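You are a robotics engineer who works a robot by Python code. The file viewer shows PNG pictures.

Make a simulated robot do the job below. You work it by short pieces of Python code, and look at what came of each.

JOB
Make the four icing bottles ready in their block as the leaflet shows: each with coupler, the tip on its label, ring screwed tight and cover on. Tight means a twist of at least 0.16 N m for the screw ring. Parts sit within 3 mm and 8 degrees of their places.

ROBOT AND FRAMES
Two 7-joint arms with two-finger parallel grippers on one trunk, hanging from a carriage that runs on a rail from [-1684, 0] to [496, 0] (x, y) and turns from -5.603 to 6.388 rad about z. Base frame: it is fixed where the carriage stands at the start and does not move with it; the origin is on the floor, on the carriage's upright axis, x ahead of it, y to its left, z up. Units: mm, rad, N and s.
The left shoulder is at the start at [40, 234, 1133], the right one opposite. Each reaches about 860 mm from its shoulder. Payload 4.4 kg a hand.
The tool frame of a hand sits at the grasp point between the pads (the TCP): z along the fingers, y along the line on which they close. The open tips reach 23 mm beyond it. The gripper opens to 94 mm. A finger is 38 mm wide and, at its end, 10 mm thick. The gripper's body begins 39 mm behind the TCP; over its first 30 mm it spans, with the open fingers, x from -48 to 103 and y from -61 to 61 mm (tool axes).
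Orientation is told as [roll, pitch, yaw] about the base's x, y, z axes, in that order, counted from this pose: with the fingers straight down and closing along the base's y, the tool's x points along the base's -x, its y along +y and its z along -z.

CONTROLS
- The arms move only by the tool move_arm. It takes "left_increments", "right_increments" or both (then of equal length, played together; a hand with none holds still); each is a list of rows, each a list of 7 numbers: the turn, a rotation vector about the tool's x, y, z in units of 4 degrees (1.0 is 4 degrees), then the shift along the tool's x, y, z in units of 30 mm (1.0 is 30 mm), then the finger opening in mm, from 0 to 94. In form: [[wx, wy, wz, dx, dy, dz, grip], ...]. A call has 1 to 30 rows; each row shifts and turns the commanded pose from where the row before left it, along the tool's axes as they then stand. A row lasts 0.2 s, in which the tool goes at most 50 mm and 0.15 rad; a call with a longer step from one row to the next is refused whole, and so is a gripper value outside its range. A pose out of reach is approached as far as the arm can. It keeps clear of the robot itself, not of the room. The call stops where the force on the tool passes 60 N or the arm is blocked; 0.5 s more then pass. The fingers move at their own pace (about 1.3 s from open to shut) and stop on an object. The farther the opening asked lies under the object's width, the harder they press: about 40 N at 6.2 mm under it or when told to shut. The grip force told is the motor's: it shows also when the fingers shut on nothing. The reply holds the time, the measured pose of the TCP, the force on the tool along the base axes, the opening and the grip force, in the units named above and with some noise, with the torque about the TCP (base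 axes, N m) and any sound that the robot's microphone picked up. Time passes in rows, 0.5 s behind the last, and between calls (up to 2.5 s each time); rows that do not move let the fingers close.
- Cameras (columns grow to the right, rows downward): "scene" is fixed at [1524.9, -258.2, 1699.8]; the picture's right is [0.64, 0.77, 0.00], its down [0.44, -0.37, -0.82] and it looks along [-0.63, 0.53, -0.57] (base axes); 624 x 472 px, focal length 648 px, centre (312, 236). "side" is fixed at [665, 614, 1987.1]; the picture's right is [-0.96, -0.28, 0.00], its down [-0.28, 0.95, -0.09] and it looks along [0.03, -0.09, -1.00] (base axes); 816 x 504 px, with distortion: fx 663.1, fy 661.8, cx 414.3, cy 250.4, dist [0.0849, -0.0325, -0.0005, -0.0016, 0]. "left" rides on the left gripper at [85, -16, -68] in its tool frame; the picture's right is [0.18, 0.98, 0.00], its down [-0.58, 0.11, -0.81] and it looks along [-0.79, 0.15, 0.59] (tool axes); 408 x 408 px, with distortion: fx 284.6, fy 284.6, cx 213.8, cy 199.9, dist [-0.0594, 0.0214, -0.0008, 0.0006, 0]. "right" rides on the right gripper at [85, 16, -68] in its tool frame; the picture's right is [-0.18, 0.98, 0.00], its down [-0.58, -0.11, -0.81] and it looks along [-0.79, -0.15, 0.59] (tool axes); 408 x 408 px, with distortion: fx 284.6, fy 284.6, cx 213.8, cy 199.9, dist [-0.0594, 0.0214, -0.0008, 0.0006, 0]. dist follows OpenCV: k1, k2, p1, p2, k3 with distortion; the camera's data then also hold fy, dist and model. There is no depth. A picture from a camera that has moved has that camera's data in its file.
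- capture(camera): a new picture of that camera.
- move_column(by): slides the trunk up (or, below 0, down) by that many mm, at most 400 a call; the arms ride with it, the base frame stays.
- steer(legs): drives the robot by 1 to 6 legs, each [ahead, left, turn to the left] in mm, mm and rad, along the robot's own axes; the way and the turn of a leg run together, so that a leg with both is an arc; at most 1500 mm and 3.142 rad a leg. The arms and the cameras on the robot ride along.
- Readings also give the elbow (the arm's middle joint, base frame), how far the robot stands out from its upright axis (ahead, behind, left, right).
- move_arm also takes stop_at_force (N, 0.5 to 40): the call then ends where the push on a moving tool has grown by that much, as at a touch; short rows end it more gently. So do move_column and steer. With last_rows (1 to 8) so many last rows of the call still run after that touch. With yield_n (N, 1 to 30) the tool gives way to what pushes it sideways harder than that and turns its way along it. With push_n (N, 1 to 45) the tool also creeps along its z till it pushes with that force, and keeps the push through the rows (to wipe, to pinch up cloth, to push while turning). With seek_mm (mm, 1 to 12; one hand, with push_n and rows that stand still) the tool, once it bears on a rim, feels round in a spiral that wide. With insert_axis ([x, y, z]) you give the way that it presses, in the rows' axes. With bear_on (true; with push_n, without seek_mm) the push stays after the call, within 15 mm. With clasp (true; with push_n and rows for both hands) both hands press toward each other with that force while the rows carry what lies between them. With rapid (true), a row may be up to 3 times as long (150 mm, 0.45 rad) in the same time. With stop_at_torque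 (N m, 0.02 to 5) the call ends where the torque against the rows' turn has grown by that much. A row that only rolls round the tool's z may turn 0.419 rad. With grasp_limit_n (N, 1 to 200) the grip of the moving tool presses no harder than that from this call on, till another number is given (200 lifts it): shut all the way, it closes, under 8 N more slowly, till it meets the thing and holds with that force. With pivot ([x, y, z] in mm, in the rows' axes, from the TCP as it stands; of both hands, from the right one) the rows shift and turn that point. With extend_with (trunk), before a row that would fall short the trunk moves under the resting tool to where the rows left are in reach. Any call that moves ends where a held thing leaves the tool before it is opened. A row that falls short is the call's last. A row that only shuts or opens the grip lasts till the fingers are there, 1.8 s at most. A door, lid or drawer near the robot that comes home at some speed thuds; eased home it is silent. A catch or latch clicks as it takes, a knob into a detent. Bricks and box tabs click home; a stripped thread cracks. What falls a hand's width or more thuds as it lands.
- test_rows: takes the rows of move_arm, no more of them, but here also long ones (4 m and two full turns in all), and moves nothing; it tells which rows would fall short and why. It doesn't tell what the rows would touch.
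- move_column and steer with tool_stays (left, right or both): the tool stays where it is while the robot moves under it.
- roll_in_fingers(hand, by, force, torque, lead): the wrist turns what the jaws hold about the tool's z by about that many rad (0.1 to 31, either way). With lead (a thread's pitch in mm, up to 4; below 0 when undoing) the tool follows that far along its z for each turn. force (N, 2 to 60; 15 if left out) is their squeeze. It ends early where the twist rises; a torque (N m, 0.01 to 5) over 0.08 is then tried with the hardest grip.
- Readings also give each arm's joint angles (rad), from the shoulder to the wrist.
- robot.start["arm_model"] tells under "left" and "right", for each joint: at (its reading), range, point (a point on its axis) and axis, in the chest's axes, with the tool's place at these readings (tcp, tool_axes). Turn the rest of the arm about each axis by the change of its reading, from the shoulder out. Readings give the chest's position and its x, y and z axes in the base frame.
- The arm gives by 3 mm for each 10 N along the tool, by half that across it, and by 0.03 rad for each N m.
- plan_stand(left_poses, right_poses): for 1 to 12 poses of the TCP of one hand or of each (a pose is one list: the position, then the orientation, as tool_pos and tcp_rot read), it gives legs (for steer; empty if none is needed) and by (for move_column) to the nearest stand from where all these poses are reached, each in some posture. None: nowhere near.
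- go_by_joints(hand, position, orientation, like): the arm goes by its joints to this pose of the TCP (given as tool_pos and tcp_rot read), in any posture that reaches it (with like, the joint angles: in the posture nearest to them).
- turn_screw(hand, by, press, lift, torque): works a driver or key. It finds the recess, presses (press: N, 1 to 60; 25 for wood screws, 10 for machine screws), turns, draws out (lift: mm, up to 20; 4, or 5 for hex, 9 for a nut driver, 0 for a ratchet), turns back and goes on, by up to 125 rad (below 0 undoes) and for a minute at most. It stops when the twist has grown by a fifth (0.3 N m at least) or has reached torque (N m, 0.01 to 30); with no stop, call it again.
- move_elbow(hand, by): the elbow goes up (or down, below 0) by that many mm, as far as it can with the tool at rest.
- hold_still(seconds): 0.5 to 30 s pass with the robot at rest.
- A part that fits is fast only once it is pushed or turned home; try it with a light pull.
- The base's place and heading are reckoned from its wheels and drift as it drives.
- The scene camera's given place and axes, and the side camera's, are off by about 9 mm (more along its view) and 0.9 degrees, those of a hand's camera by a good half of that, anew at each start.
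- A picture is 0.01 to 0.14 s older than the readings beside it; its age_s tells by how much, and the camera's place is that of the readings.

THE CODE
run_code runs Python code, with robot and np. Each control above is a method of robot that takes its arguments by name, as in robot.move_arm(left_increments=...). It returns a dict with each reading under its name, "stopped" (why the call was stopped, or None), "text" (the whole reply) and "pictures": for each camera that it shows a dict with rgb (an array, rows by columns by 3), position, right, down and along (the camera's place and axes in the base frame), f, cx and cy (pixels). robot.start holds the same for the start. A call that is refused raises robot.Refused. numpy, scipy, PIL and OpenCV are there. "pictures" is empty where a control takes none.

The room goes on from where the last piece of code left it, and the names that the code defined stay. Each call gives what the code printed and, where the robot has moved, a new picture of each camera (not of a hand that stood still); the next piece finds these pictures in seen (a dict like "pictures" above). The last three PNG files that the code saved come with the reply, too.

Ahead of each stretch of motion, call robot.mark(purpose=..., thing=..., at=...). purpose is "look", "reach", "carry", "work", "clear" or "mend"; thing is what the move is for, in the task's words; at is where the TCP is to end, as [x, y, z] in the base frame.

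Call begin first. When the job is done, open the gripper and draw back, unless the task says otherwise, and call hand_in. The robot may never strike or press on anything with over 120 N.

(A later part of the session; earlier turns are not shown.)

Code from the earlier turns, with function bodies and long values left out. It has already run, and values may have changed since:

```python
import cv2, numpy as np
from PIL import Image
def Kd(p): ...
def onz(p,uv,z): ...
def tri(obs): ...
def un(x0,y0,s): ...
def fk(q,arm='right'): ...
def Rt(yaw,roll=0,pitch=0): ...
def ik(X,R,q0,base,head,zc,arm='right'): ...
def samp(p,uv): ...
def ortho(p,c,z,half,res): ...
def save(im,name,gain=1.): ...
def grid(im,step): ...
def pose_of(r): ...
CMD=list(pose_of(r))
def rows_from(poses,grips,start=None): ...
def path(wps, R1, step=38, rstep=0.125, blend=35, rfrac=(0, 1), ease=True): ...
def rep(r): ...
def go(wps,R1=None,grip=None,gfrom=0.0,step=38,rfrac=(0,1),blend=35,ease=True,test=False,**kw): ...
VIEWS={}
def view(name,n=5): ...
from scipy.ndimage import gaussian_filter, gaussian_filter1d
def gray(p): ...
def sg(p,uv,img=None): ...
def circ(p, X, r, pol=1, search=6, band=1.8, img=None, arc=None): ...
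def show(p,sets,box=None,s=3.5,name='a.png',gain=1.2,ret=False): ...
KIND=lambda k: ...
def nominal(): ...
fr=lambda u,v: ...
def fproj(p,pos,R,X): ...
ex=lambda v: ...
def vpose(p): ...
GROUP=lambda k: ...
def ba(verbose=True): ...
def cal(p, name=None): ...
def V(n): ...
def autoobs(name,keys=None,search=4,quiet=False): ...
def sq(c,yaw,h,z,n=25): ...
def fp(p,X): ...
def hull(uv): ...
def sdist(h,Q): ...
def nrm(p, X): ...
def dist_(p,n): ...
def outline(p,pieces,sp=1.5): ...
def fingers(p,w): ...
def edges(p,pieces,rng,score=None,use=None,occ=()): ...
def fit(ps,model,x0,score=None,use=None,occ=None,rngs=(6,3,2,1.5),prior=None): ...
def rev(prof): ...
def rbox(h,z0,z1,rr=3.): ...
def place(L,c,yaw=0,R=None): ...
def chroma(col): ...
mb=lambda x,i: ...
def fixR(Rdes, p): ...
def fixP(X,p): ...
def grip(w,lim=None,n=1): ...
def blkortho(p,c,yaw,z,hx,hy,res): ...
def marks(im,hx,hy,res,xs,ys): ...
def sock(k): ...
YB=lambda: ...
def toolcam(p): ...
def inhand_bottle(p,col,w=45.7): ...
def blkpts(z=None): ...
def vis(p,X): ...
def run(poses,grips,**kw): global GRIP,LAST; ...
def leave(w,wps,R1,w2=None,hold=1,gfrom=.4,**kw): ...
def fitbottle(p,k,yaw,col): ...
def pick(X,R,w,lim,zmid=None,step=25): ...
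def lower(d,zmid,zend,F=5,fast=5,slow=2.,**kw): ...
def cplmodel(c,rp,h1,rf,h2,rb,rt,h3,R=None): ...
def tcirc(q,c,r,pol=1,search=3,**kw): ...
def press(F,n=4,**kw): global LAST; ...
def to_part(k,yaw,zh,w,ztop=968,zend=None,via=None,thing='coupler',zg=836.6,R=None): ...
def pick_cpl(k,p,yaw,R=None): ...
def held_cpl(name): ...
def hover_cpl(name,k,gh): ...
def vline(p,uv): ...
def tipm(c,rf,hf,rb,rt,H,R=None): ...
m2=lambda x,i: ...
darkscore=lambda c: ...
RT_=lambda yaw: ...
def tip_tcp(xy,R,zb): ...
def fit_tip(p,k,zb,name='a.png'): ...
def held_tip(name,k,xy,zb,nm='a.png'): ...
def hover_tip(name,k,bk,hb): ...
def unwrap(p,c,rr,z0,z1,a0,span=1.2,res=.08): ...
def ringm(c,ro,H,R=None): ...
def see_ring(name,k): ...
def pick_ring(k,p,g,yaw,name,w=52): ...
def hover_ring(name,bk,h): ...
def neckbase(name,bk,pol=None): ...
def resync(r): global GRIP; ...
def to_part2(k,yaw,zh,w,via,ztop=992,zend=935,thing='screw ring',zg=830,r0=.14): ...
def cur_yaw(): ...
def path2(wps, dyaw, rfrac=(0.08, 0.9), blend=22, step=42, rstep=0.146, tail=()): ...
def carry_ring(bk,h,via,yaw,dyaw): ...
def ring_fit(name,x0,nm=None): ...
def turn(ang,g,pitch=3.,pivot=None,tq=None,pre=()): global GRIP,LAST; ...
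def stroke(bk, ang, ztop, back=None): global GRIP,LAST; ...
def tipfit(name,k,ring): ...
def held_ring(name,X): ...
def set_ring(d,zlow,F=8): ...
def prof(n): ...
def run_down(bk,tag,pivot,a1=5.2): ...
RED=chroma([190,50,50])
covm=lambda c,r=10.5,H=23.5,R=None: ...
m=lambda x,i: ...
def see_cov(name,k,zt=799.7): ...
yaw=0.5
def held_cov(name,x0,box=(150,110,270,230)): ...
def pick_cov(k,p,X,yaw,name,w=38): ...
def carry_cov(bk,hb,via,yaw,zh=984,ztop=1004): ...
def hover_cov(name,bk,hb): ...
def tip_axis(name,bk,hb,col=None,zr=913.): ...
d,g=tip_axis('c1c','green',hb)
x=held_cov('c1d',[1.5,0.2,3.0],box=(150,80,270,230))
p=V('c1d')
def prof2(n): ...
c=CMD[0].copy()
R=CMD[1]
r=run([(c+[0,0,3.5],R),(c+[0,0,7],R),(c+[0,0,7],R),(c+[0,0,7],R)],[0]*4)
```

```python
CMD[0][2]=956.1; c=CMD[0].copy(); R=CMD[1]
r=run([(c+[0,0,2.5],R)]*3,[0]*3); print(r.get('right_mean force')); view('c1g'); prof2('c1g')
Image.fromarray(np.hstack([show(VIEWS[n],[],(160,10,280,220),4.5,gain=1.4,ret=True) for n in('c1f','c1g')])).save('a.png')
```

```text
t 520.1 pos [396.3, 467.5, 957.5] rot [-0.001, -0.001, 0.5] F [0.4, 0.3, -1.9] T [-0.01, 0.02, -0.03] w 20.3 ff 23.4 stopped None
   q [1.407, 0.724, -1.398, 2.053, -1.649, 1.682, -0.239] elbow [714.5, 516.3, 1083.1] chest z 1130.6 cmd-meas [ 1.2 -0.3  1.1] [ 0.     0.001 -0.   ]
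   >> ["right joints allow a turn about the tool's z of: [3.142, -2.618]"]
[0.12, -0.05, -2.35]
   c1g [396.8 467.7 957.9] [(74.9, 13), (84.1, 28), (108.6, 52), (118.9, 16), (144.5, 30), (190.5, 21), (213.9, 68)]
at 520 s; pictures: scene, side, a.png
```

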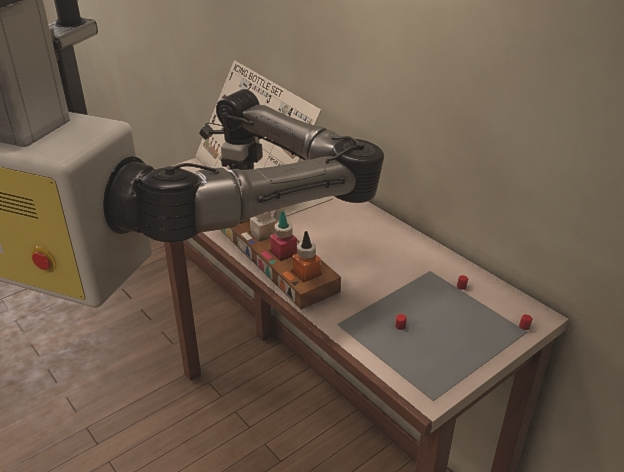

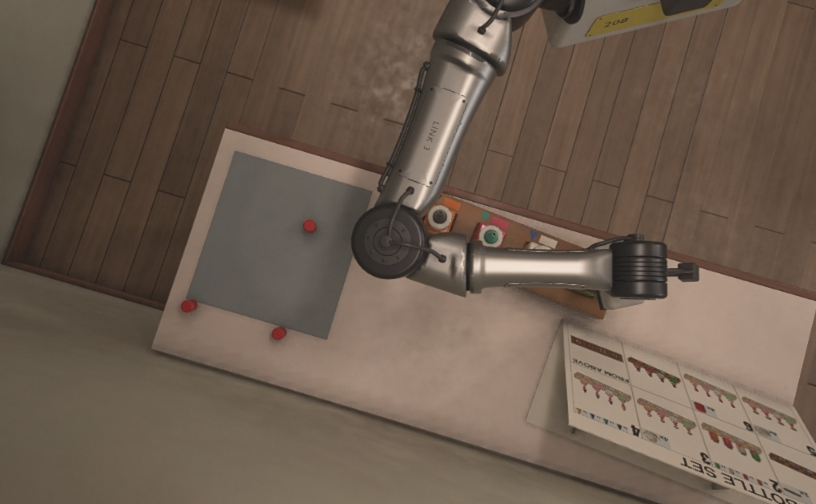

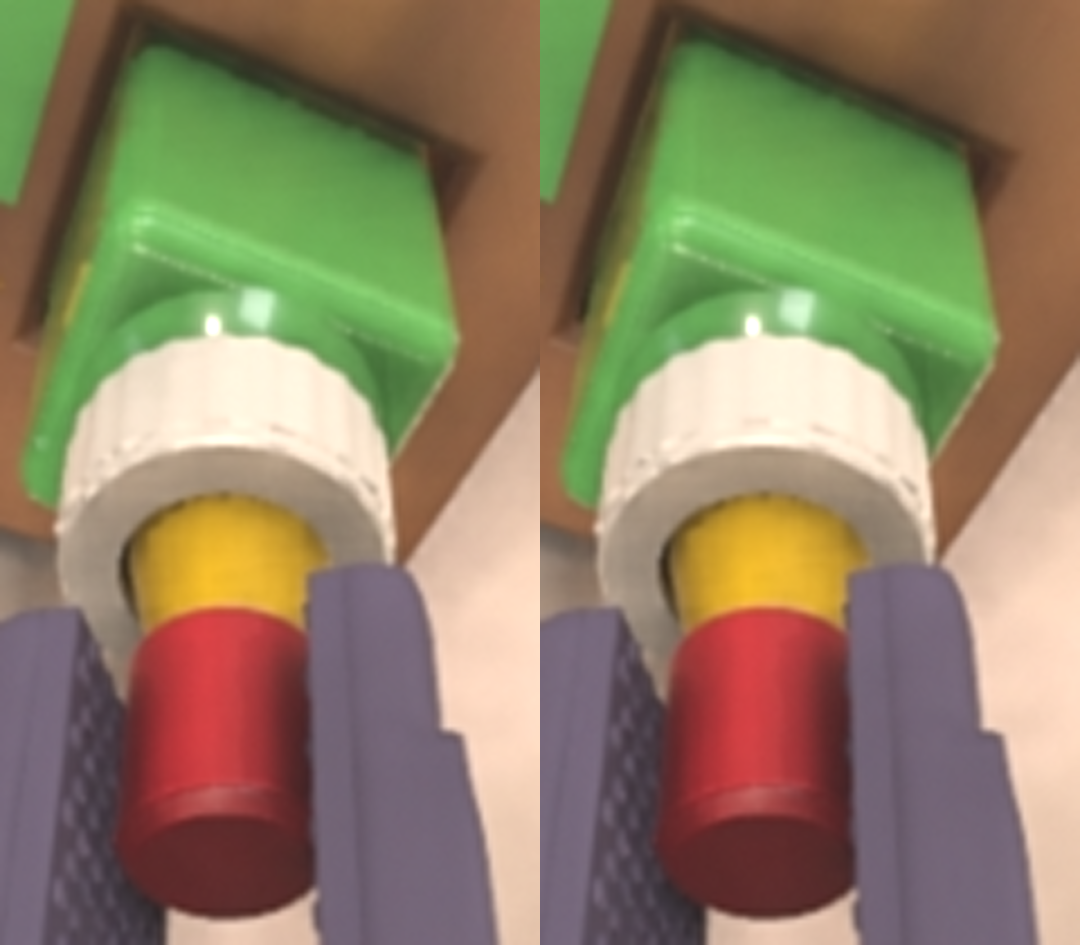

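```python
def let_go(dz,w=40):
    c=CMD[0].copy(); R=CMD[1]; robot.mark(purpose='clear',thing='cover',at=[float(c[0]),float(c[1]),float(c[2]+dz)])
    ps=([(c+[0,0,dz],R)]*2 if dz else [])+[(c+[0,0,dz],R)]
    return run(ps,[0]*(len(ps)-1)+[w])
r=let_go(-2.9); view('c1h'); prof2('c1h'); assert r['right_grip_width']>33
CMD[0][2]=r['right_tool_pos'][2]
r=to_part2('cov2',yaw,876,40,[[790,505,998]],ztop=998,thing='cover',zg=829)
p,X=see_cov('c2a','cov2',zt=800.4)
```

```text
t 521.4 pos [397.6, 466.7, 955.5] rot [-0.001, -0.001, 0.5] F [-0.1, 0.9, 0.3] T [0.02, -0.02, -0.02] w 40.5 ff 0.1 stopped None
   q [1.403, 0.724, -1.4, 2.053, -1.653, 1.681, -0.239] elbow [719.5, 517.4, 1084.6] chest z 1130.6 cmd-meas [-0.1  0.5  0.2] [ 0.     0.001 -0.   ]
   >> ["right joints allow a turn about the tool's z of: [3.316, -2.618]"]
   c1h [397.7 466.6 955.5] [(75.1, 10), (84.4, 31), (108.9, 46), (119.3, 21), (121.8, 15), (144.8, 32), (190.7, 25), (214.1, 66)]
17 every row is in reach
t 525.3 pos [885.5, 510.2, 877.4] rot [-0.002, -0.001, 0.502] F [0.3, 0.1, 1.0] T [0.0, 0.01, -0.01] w 40.5 ff 0.1 stopped None
   q [1.258, 1.934, -1.63, 2.018, -1.623, 1.21, -1.461] elbow [1031.0, 245.2, 1160.1] chest z 1127.5 cmd-meas [-2.4  0.6 -1.4] [ 0.001  0.002 -0.002]
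   >> ["right joints allow a turn about the tool's z of: [4.363, -1.396]"]
  fit [884.304 510.236] med 0.15 n [107]
  cover [884.3  510.24] BA [883.1 510.8 823.4] TP [885.1 509.9 877.9] CMD [883.8 510.6 876.4]
at 525 s; pictures: scene, right, side, a.png
```

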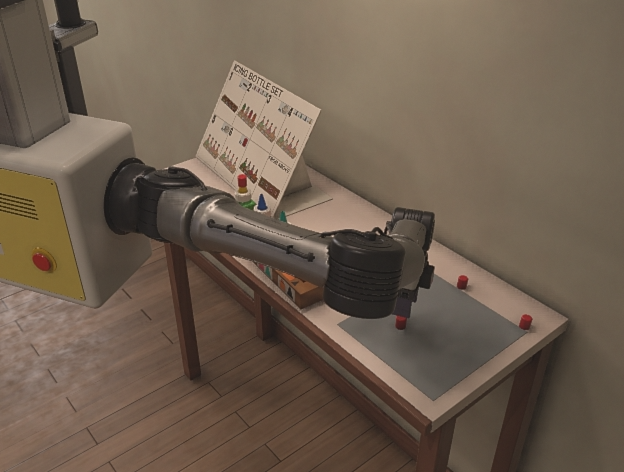

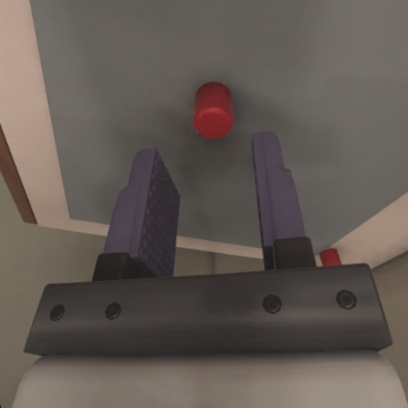

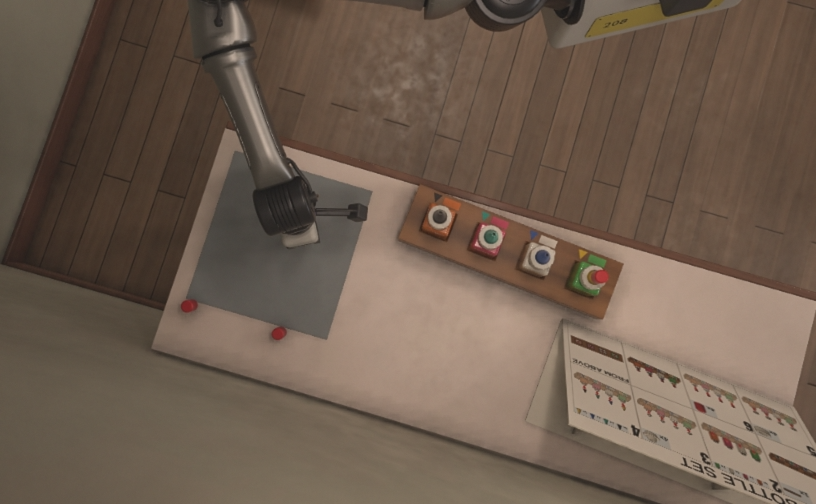

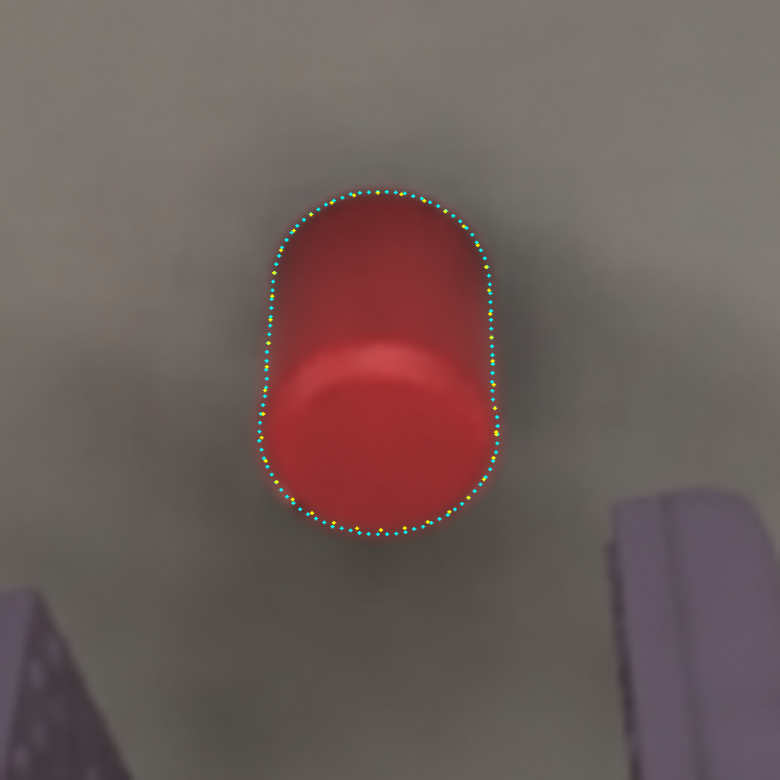

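```python
X=np.array([883.8,510.2,824.4])
hc=pick_cov('cov2',p,X,yaw,'c2b',w=40)
```

```text
t 528.0 pos [883.6, 511.0, 828.7] rot [-0.001, -0.001, 0.502] F [-0.3, -0.1, 0.6] T [0.01, 0.01, -0.01] w 20.8 ff 23.4 stopped None
   q [1.264, 1.868, -1.78, 1.967, -1.689, 1.073, -1.431] elbow [1029.9, 265.6, 1148.4] chest z 1130.8 cmd-meas [-0.9 -0.3 -0.6] [ 0.     0.001 -0.002]
   >> ["right joints allow a turn about the tool's z of: [4.363, -1.571]"]
  expected [ 0.09 -0.44  3.68]
  fit [ 1.715  0.241  0.583 -0.004] med 0.05 n [40]
at 528 s; pictures: scene, right, side, b.png
```

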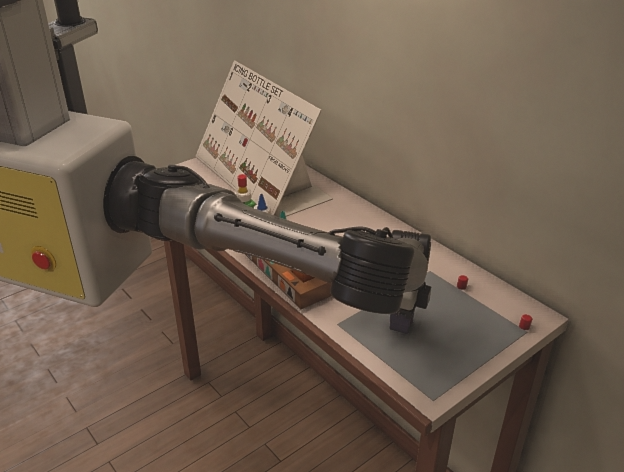

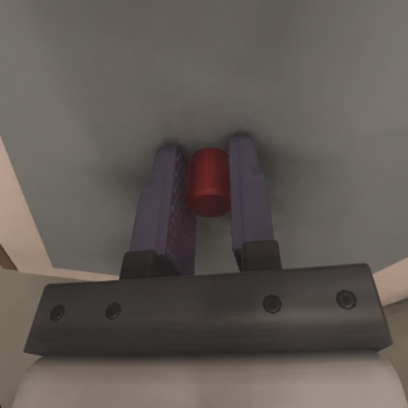

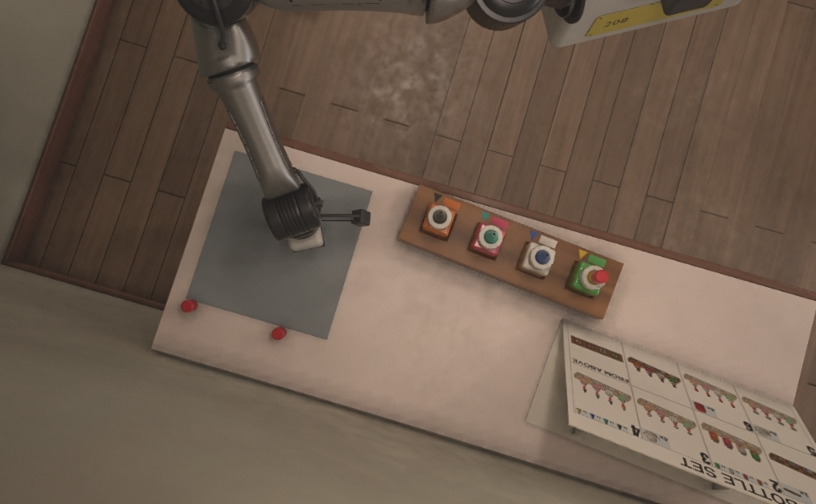

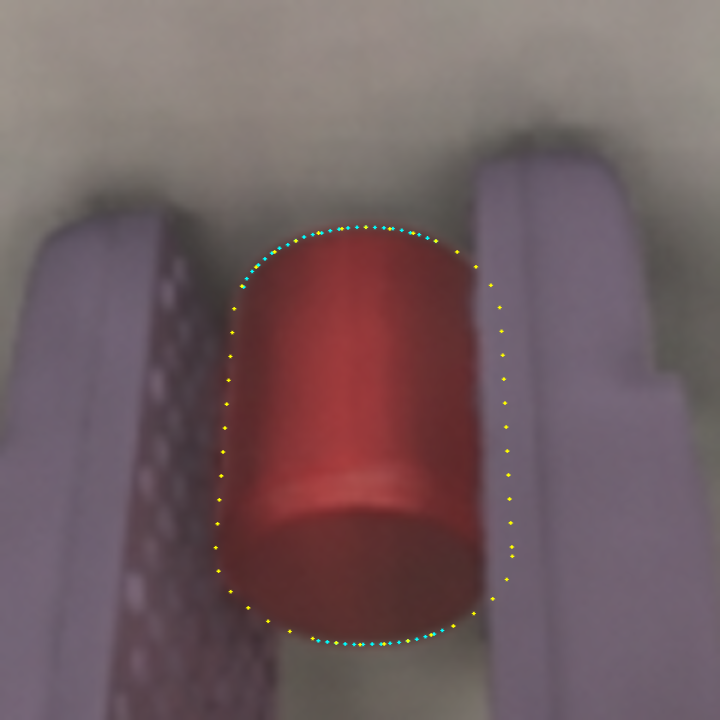

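```python
hb=np.array([0.1,0.2,26.3])
r=carry_cov('white',hb,[[800,505,1006]],yaw,ztop=1006)
d0=hover_cov('c2c','white',hb); d,g=tip_axis('c2c','white',hb); x=held_cov('c2c',[0.3,0.2,2.5])
```

```text
15 every row is in reach
t 531.5 pos [485.8, 460.4, 985.4] rot [-0.001, -0.001, 0.5] F [0.1, -0.9, -0.1] T [-0.02, 0.0, -0.05] w 21.0 ff 23.4 stopped None
   q [1.388, 0.967, -1.302, 2.251, -1.576, 1.728, -0.281] elbow [807.0, 498.0, 1100.7] chest z 1132.6 cmd-meas [ 1.4 -1.6 -1.4] [0.    0.001 0.   ]
   >> ["right joints allow a turn about the tool's z of: [3.142, -2.618]"]
  cover bottom [486.4 460.6 959.7] axis [487. 459.] TP [486.6 460.5 986. ] shift [ 0.58 -1.65]
  ring centre [487.68 459.25] r 12.19 cone off [-0.65 -0.52] tip [487.86 458.7 ] cover bottom [486.42 460.6  959.74] shift [ 1.44 -1.91]
  fit [ 1.962  0.235  0.71  -0.028] med 0.15 n [39]
at 531 s; pictures: scene, right, side, a.png, b.png
```

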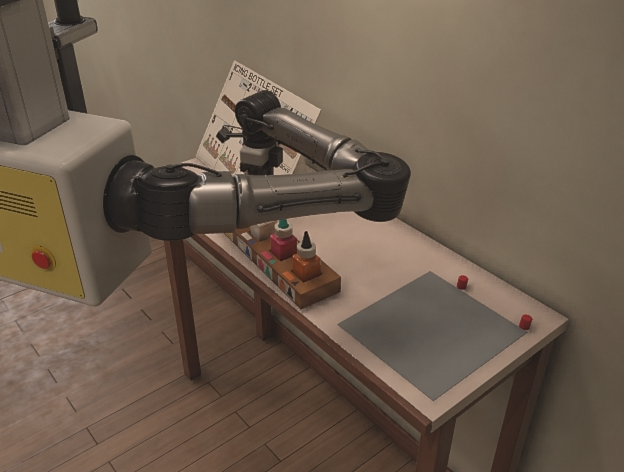

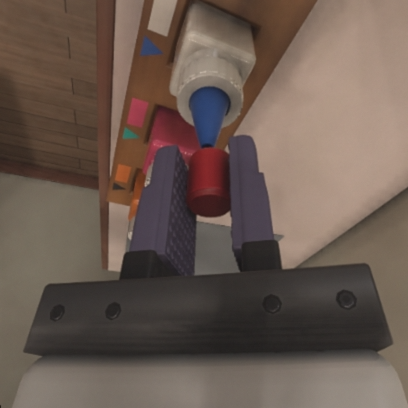

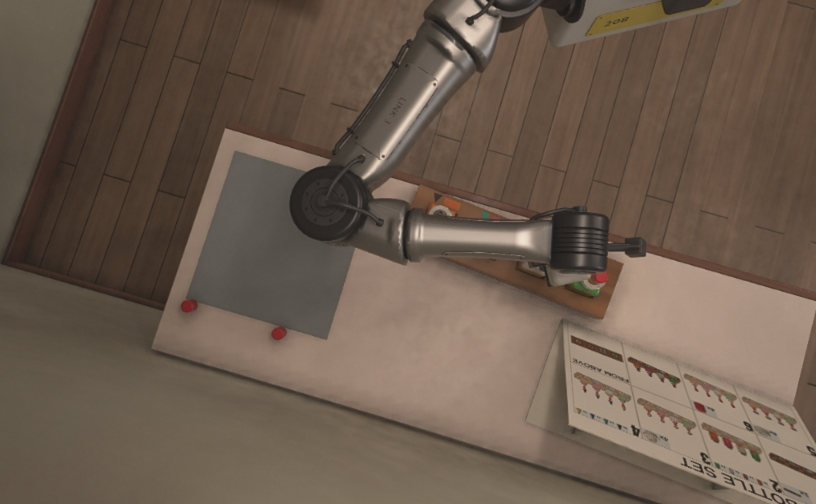

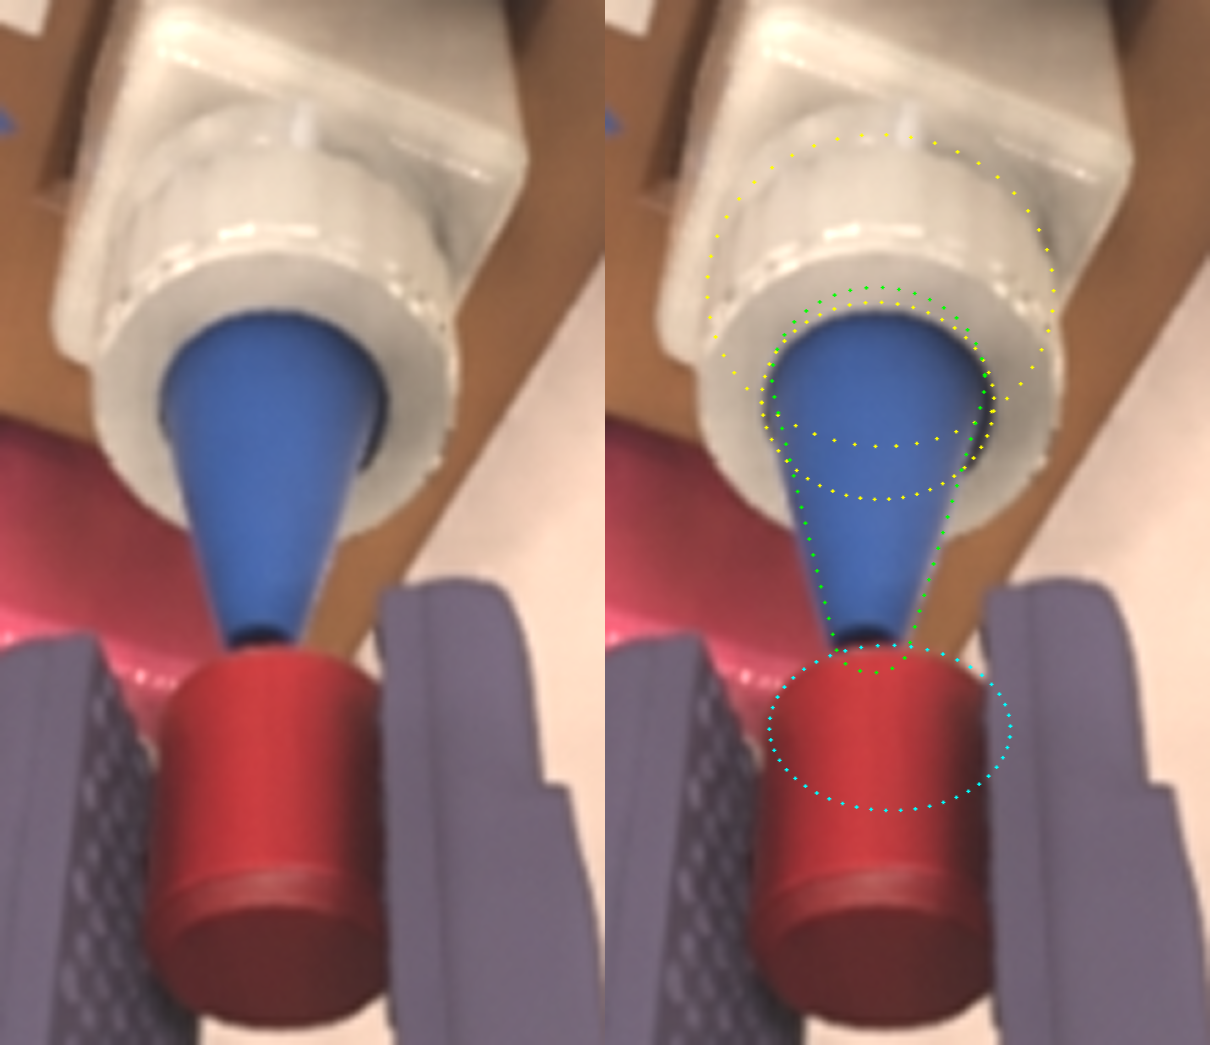

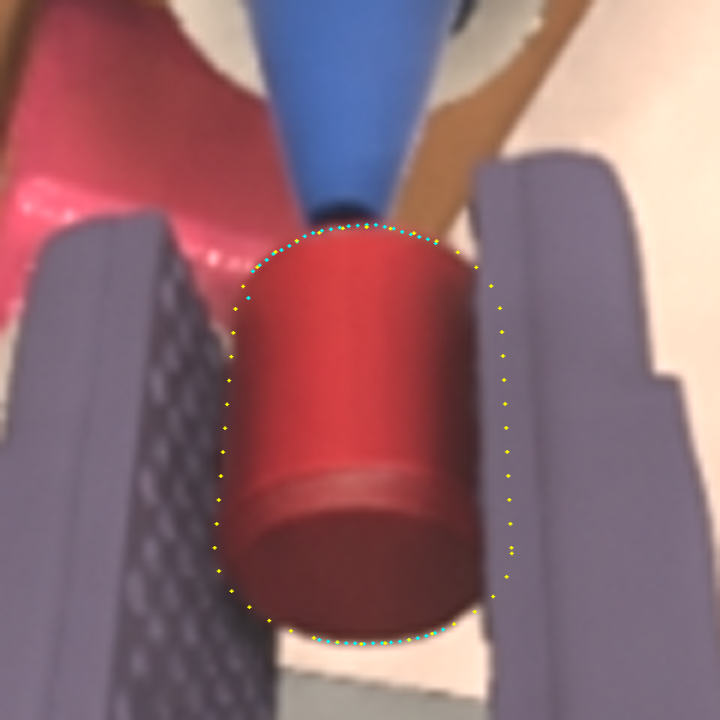

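```python
CMD[0][2]=985.7
r=lower([1.2,-1.9],964,946,F=12,fast=5,slow=2)
view('c2d'); prof2('c2d'); x=held_cov('c2d',[0.5,0.2,2.5],box=(150,80,270,230)); p=V('c2d'); print('cover top',np.round(p['TP']+p['TR']@x[:3],1))
```

```text
t 534.6 pos [488.6, 457.9, 954.9] rot [-0.001, 0.0, 0.502] F [-1.2, 0.1, 0.5] T [0.03, 0.05, -0.01] w 21.0 ff 23.1 stopped stopped in row 13 (right hand): the force on the tool changed by as much as was asked; the commanded pose now lies on the row's line, as far along as the tool got
   q [1.356, 0.979, -1.358, 2.264, -1.639, 1.672, -0.284] elbow [809.4, 497.1, 1085.7] chest z 1129.6 cmd-meas [-0.6 -0.5  0. ] [ 0.001  0.    -0.002]
   >> ["right joints allow a turn about the tool's z of: [3.316, -2.618]", 'heard: snap', "stopped in row 13 (right hand): the force on the tool changed by as much as was asked; the commanded pose now lies on the row's line, as far along as the tool got"]
   c2d [488.4 457.8 954.5] [(73.7, 11), (76.9, 11), (81.6, 14), (85.3, 20), (104.6, 23), (107.1, 22), (111.2, 38), (121.9, 26), (147.2, 26), (194.1, 21), (216.9, 69)]
  fit [ 1.793  0.204  0.594 -0.004] med 0.06 n [40]
cover top [486.8 457.1 953.9]
at 535 s; pictures: scene, right, side, b.png
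```

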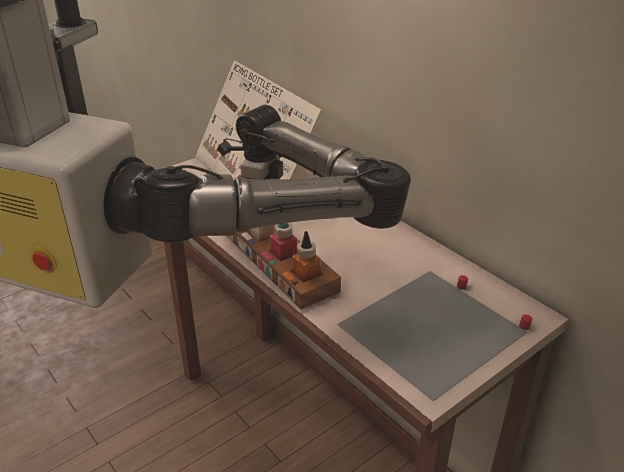

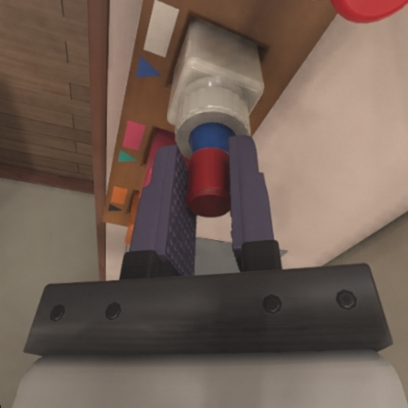

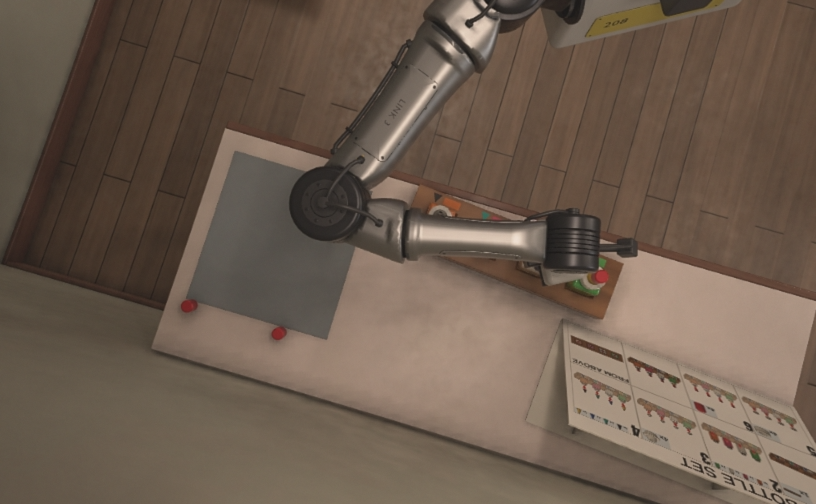

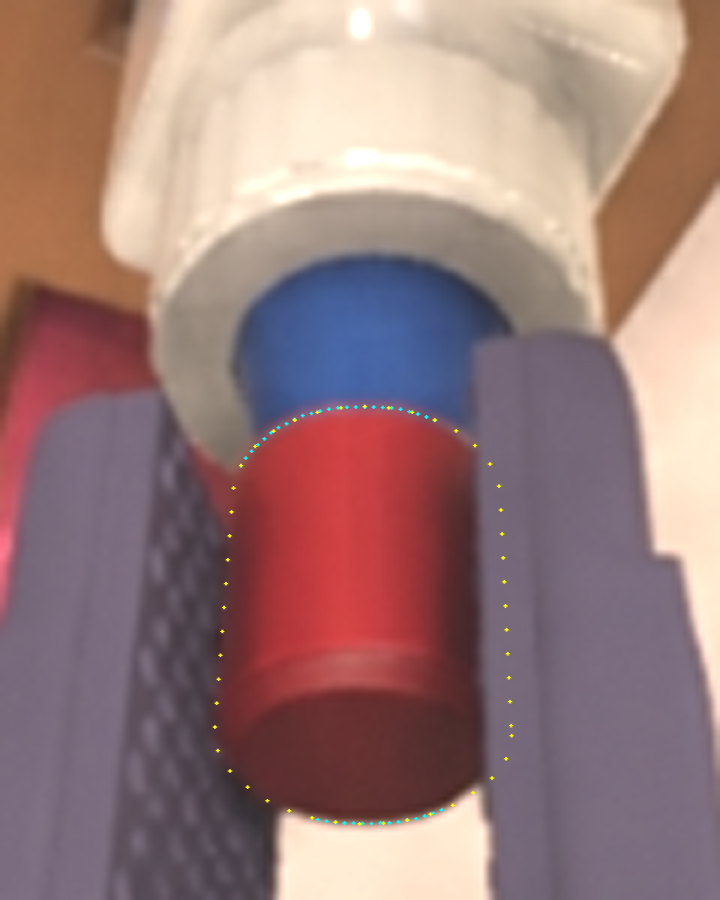

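```python
def tug(name):
    c=CMD[0].copy(); R=CMD[1]; robot.mark(purpose='work',thing='cover',at=[float(c[0]),float(c[1]),float(c[2]+2)])
    r=run([(c+[0,0,2.5],R)]*3,[0]*3); print('  mean force',r.get('right_mean force')); view(name); prof2(name); return r
r=tug('c2e')
```

```text
t 535.2 pos [487.6, 458.2, 955.5] rot [-0.001, 0.0, 0.5] F [0.0, 0.5, -2.0] T [0.04, 0.05, -0.01] w 21.0 ff 23.4 stopped None
   q [1.358, 0.979, -1.356, 2.262, -1.637, 1.674, -0.284] elbow [809.8, 496.7, 1084.5] chest z 1129.7 cmd-meas [ 0.4 -0.8  1.9] [0.001 0.    0.   ]
   >> ["right joints allow a turn about the tool's z of: [3.316, -2.618]"]
  mean force [-0.6, 0.28, -1.84]
   c2e [488.6 457.9 955.8] [(73.6, 11), (76.8, 11), (81.6, 14), (85.4, 19), (104.6, 22), (107.0, 21), (111.2, 39), (121.9, 25), (147.2, 26), (194.1, 21), (216.9, 68)]
at 535 s; pictures: scene, side
```

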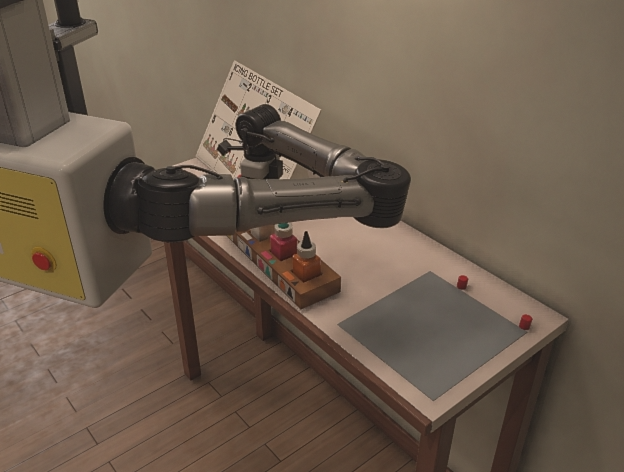

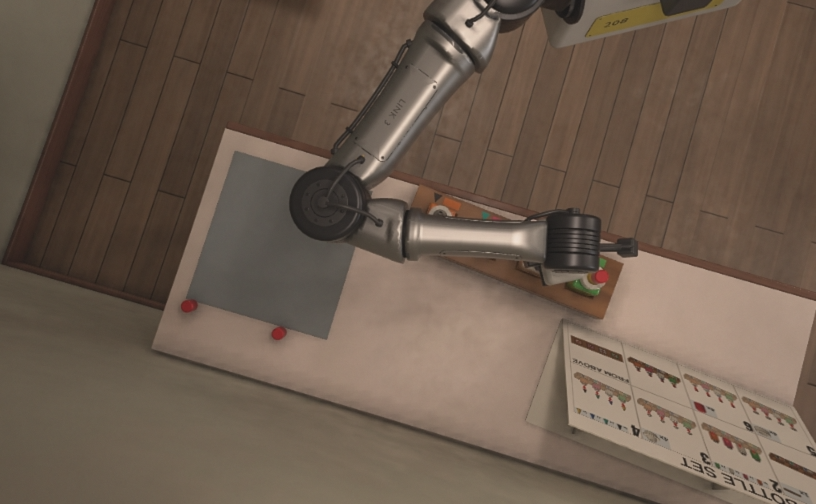

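```python
r=let_go(-2.6); assert r['right_grip_width']>33
CMD[0][2]=r['right_tool_pos'][2]
r=to_part2('cov3',yaw,875,40,[[660,570,998]],ztop=998,zend=925,thing='cover',zg=828)
p,X=see_cov('c3a','cov3')
```

```text
t 536.3 pos [487.5, 457.8, 954.7] rot [-0.001, 0.0, 0.502] F [-0.6, 1.6, -0.2] T [-0.01, -0.04, -0.05] w 39.7 ff 0.0 stopped None
   q [1.354, 0.981, -1.356, 2.262, -1.639, 1.672, -0.288] elbow [811.6, 495.8, 1086.4] chest z 1129.7 cmd-meas [ 0.5 -0.4  0.1] [ 0.001  0.    -0.002]
   >> ["right joints allow a turn about the tool's z of: [3.316, -2.618]"]
16 every row is in reach
t 539.9 pos [878.4, 706.7, 873.5] rot [-0.003, 0.003, 0.5] F [-0.7, 0.2, 1.1] T [-0.01, 0.0, 0.04] w 39.7 ff 0.0 stopped None
   q [1.169, 1.442, -1.386, 1.262, -1.552, 1.354, -1.74] elbow [954.0, 398.6, 1104.9] chest z 1130.9 cmd-meas [0.1 0.1 1.5] [ 0.004 -0.001 -0.   ]
   >> ["right joints allow a turn about the tool's z of: [4.712, -1.222]"]
  fit [879.423 705.991] med 0.93 n [108]
  cover [879.42 705.99] BA [878.5 706.8 823.5] TP [878.6 707.4 873.3] CMD [878.4 706.8 874.6]
at 540 s; pictures: scene, right, side, a.png
```

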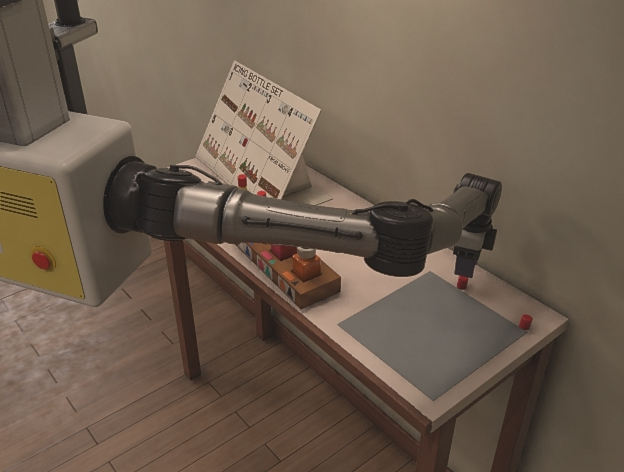

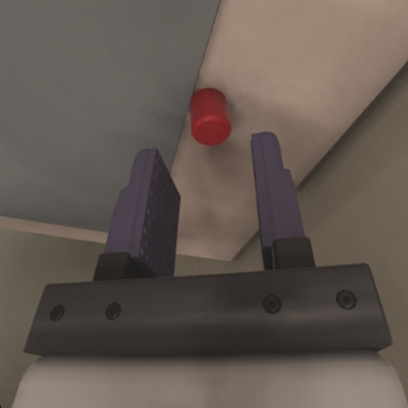

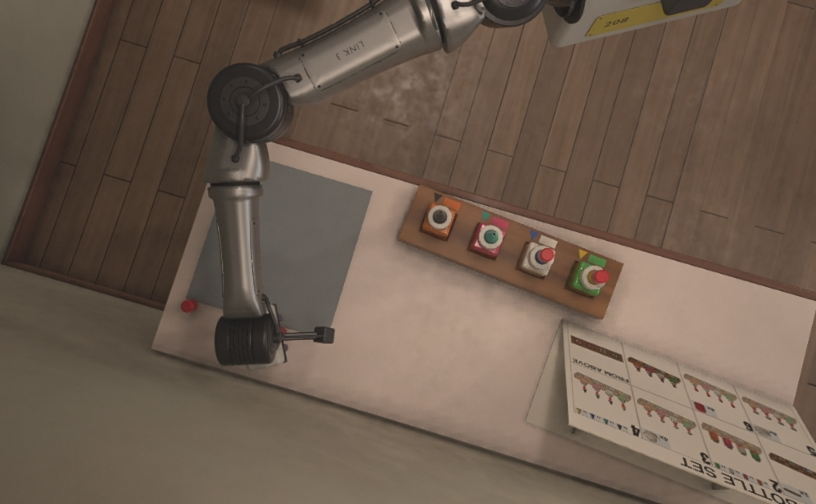

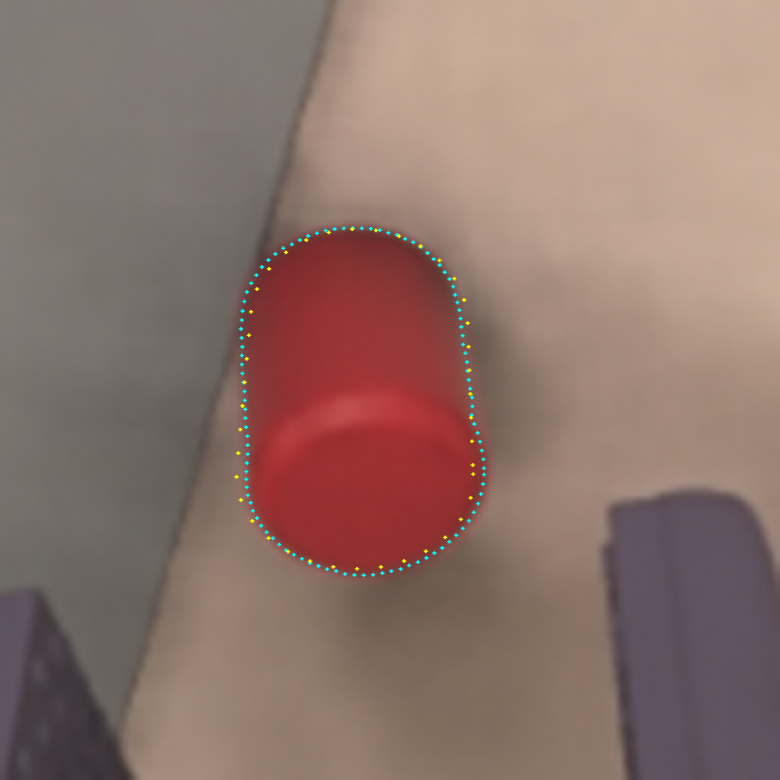

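```python
m=lambda x,i:covm([x[0],x[1],x[2]],10.55,23.8,R=ex([x[3],x[4],0]))
x,E=fit(p,m,[879,705,800.4,0,0],score=RED,prior=[5,5,.5,.3,.3],rngs=(3,2,1.5))
show(p,[E[0],dist_(p,outline(p,m(x,0),4)[0])],(150,50,280,180),6,gain=1.2)
x2,E=fit(p,lambda x,i:m([*x,0],i),[879,705,800.4,0],score=RED,prior=[5,5,.5,.3],rngs=(3,2,1.5))
print(np.round(onz(p,np.array([[205.,50],[190,110],[171,168]]),800.5),1))
```

```text
fit [ 8.78826e+02  7.04794e+02  8.00346e+02 -1.08000e-01  3.00000e-02] med 0.1 n [110]
  fit [ 8.78816e+02  7.04820e+02  8.00706e+02 -9.70000e-02] med 0.11 n [110]
[[849.4 694.7 800.5]
 [886.5 696.2 800.5]
 [940.8 694.9 800.5]]
at 540 s; pictures: a.png
```

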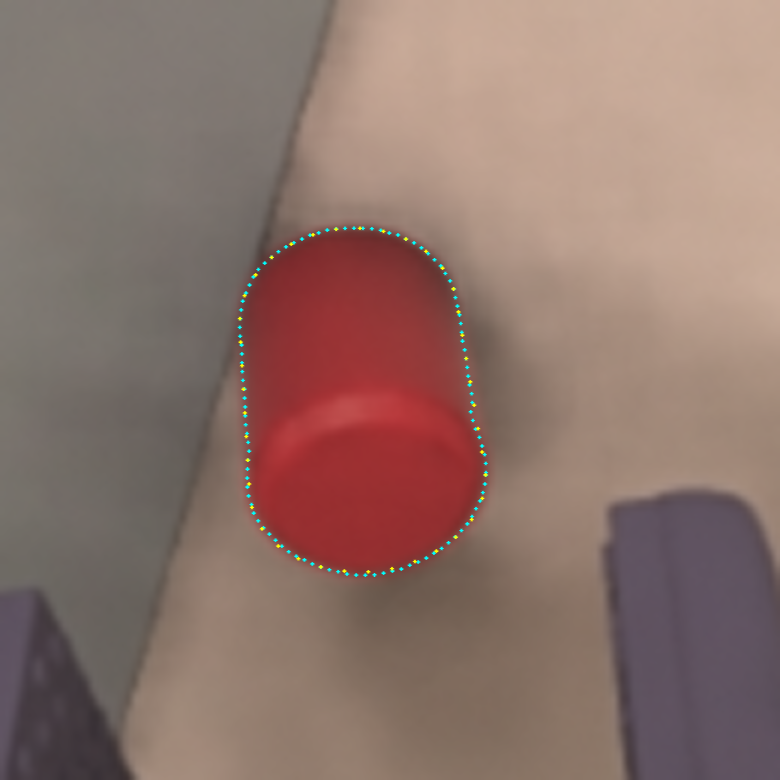

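```python
yaw=0.0
X=np.array([878.8,705.9,824.8])
hc=pick_cov('cov3',p,X,yaw,'c3b',w=40); prof2('c3b')
```

```text
t 543.0 pos [879.7, 706.3, 829.7] rot [0.0, -0.001, 0.0] F [-0.5, -0.9, 0.2] T [0.01, -0.04, 0.0] w 21.0 ff 23.4 stopped None
   q [1.084, 1.412, -1.403, 1.225, -1.538, 1.25, -1.248] elbow [948.3, 400.0, 1092.2] chest z 1130.9 cmd-meas [-1.  -0.9  0.2] [-0.     0.001  0.   ]
   >> ["right joints allow a turn about the tool's z of: [4.189, -1.745]"]
  expected [ 1.41 -0.3   5.09]
  fit [ 2.729  0.115  5.096 -0.019] med 0.05 n [45]
   c3b [880.2 706.2 829.9] [(138.8, 32), (183.8, 18), (207.8, 23)]
at 543 s; pictures: scene, right, side, b.png
```

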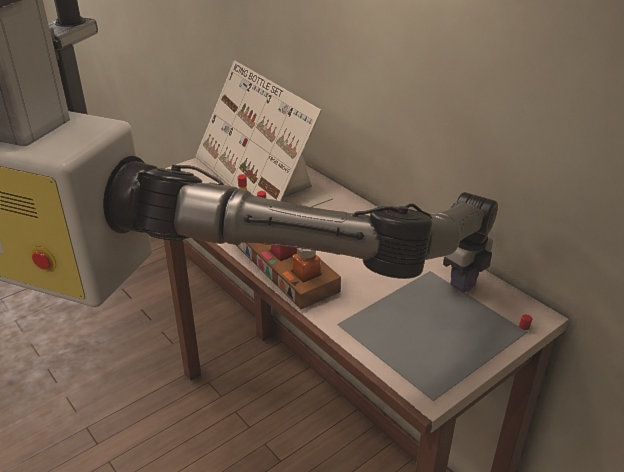

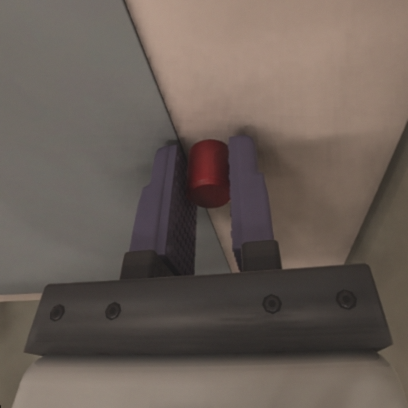

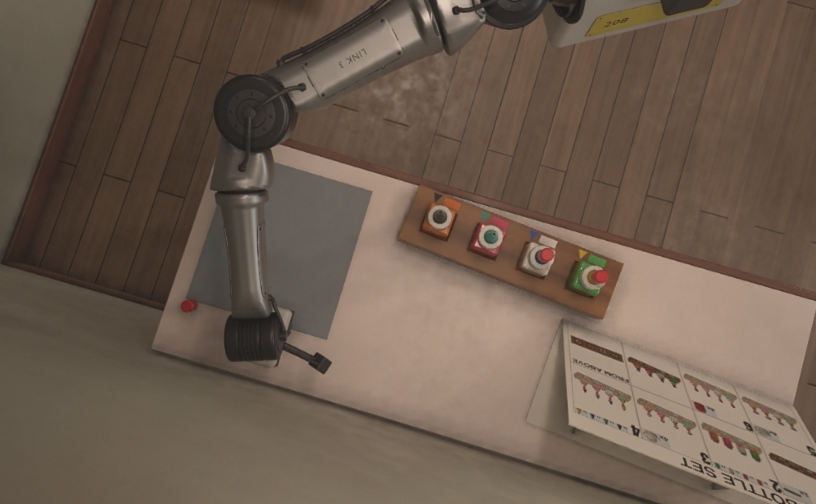

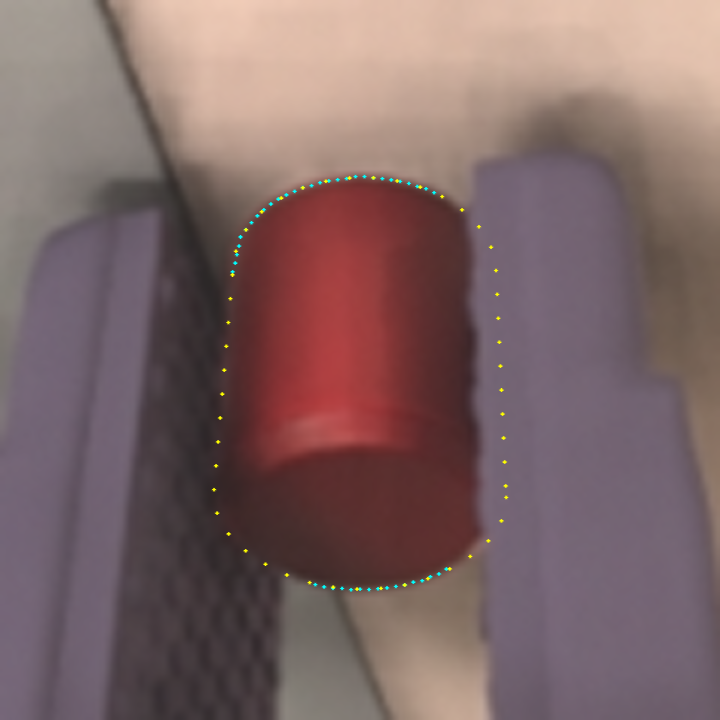

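```python
hb=np.array([2.2,0.15,29.0])
r=carry_cov('pink',hb,[[720,570,1006]],yaw,zh=987,ztop=1007)
d0=hover_cov('c3c','pink',hb); d,g=tip_axis('c3c','pink',hb); x=held_cov('c3c',[2.3,0.2,5.1])
```

```text
14 every row is in reach
t 546.3 pos [578.7, 451.2, 986.5] rot [0.0, -0.003, 0.0] F [-0.4, 0.3, -0.9] T [-0.02, -0.01, -0.02] w 20.9 ff 23.2 stopped None
   q [1.374, 1.262, -1.278, 2.403, -1.536, 1.688, 0.082] elbow [902.3, 446.2, 1108.8] chest z 1128.8 cmd-meas [ 0.2 -0.6  0.5] [-0.     0.003  0.   ]
   >> ["right joints allow a turn about the tool's z of: [2.793, -2.967]"]
  cover bottom [576.6 451.6 957.9] axis [576.7 450.7] TP [578.7 451.4 986.9] shift [ 0.11 -0.86]
  ring centre [578.04 450.3 ] r 12.25 cone off [-1.06 -0.79] tip [577.87 449.39] cover bottom [576.61 451.59 957.87] shift [ 1.26 -2.2 ]
  fit [ 3.174  0.128  4.924 -0.026] med 0.14 n [44]
at 546 s; pictures: scene, right, side, a.png, b.png
```

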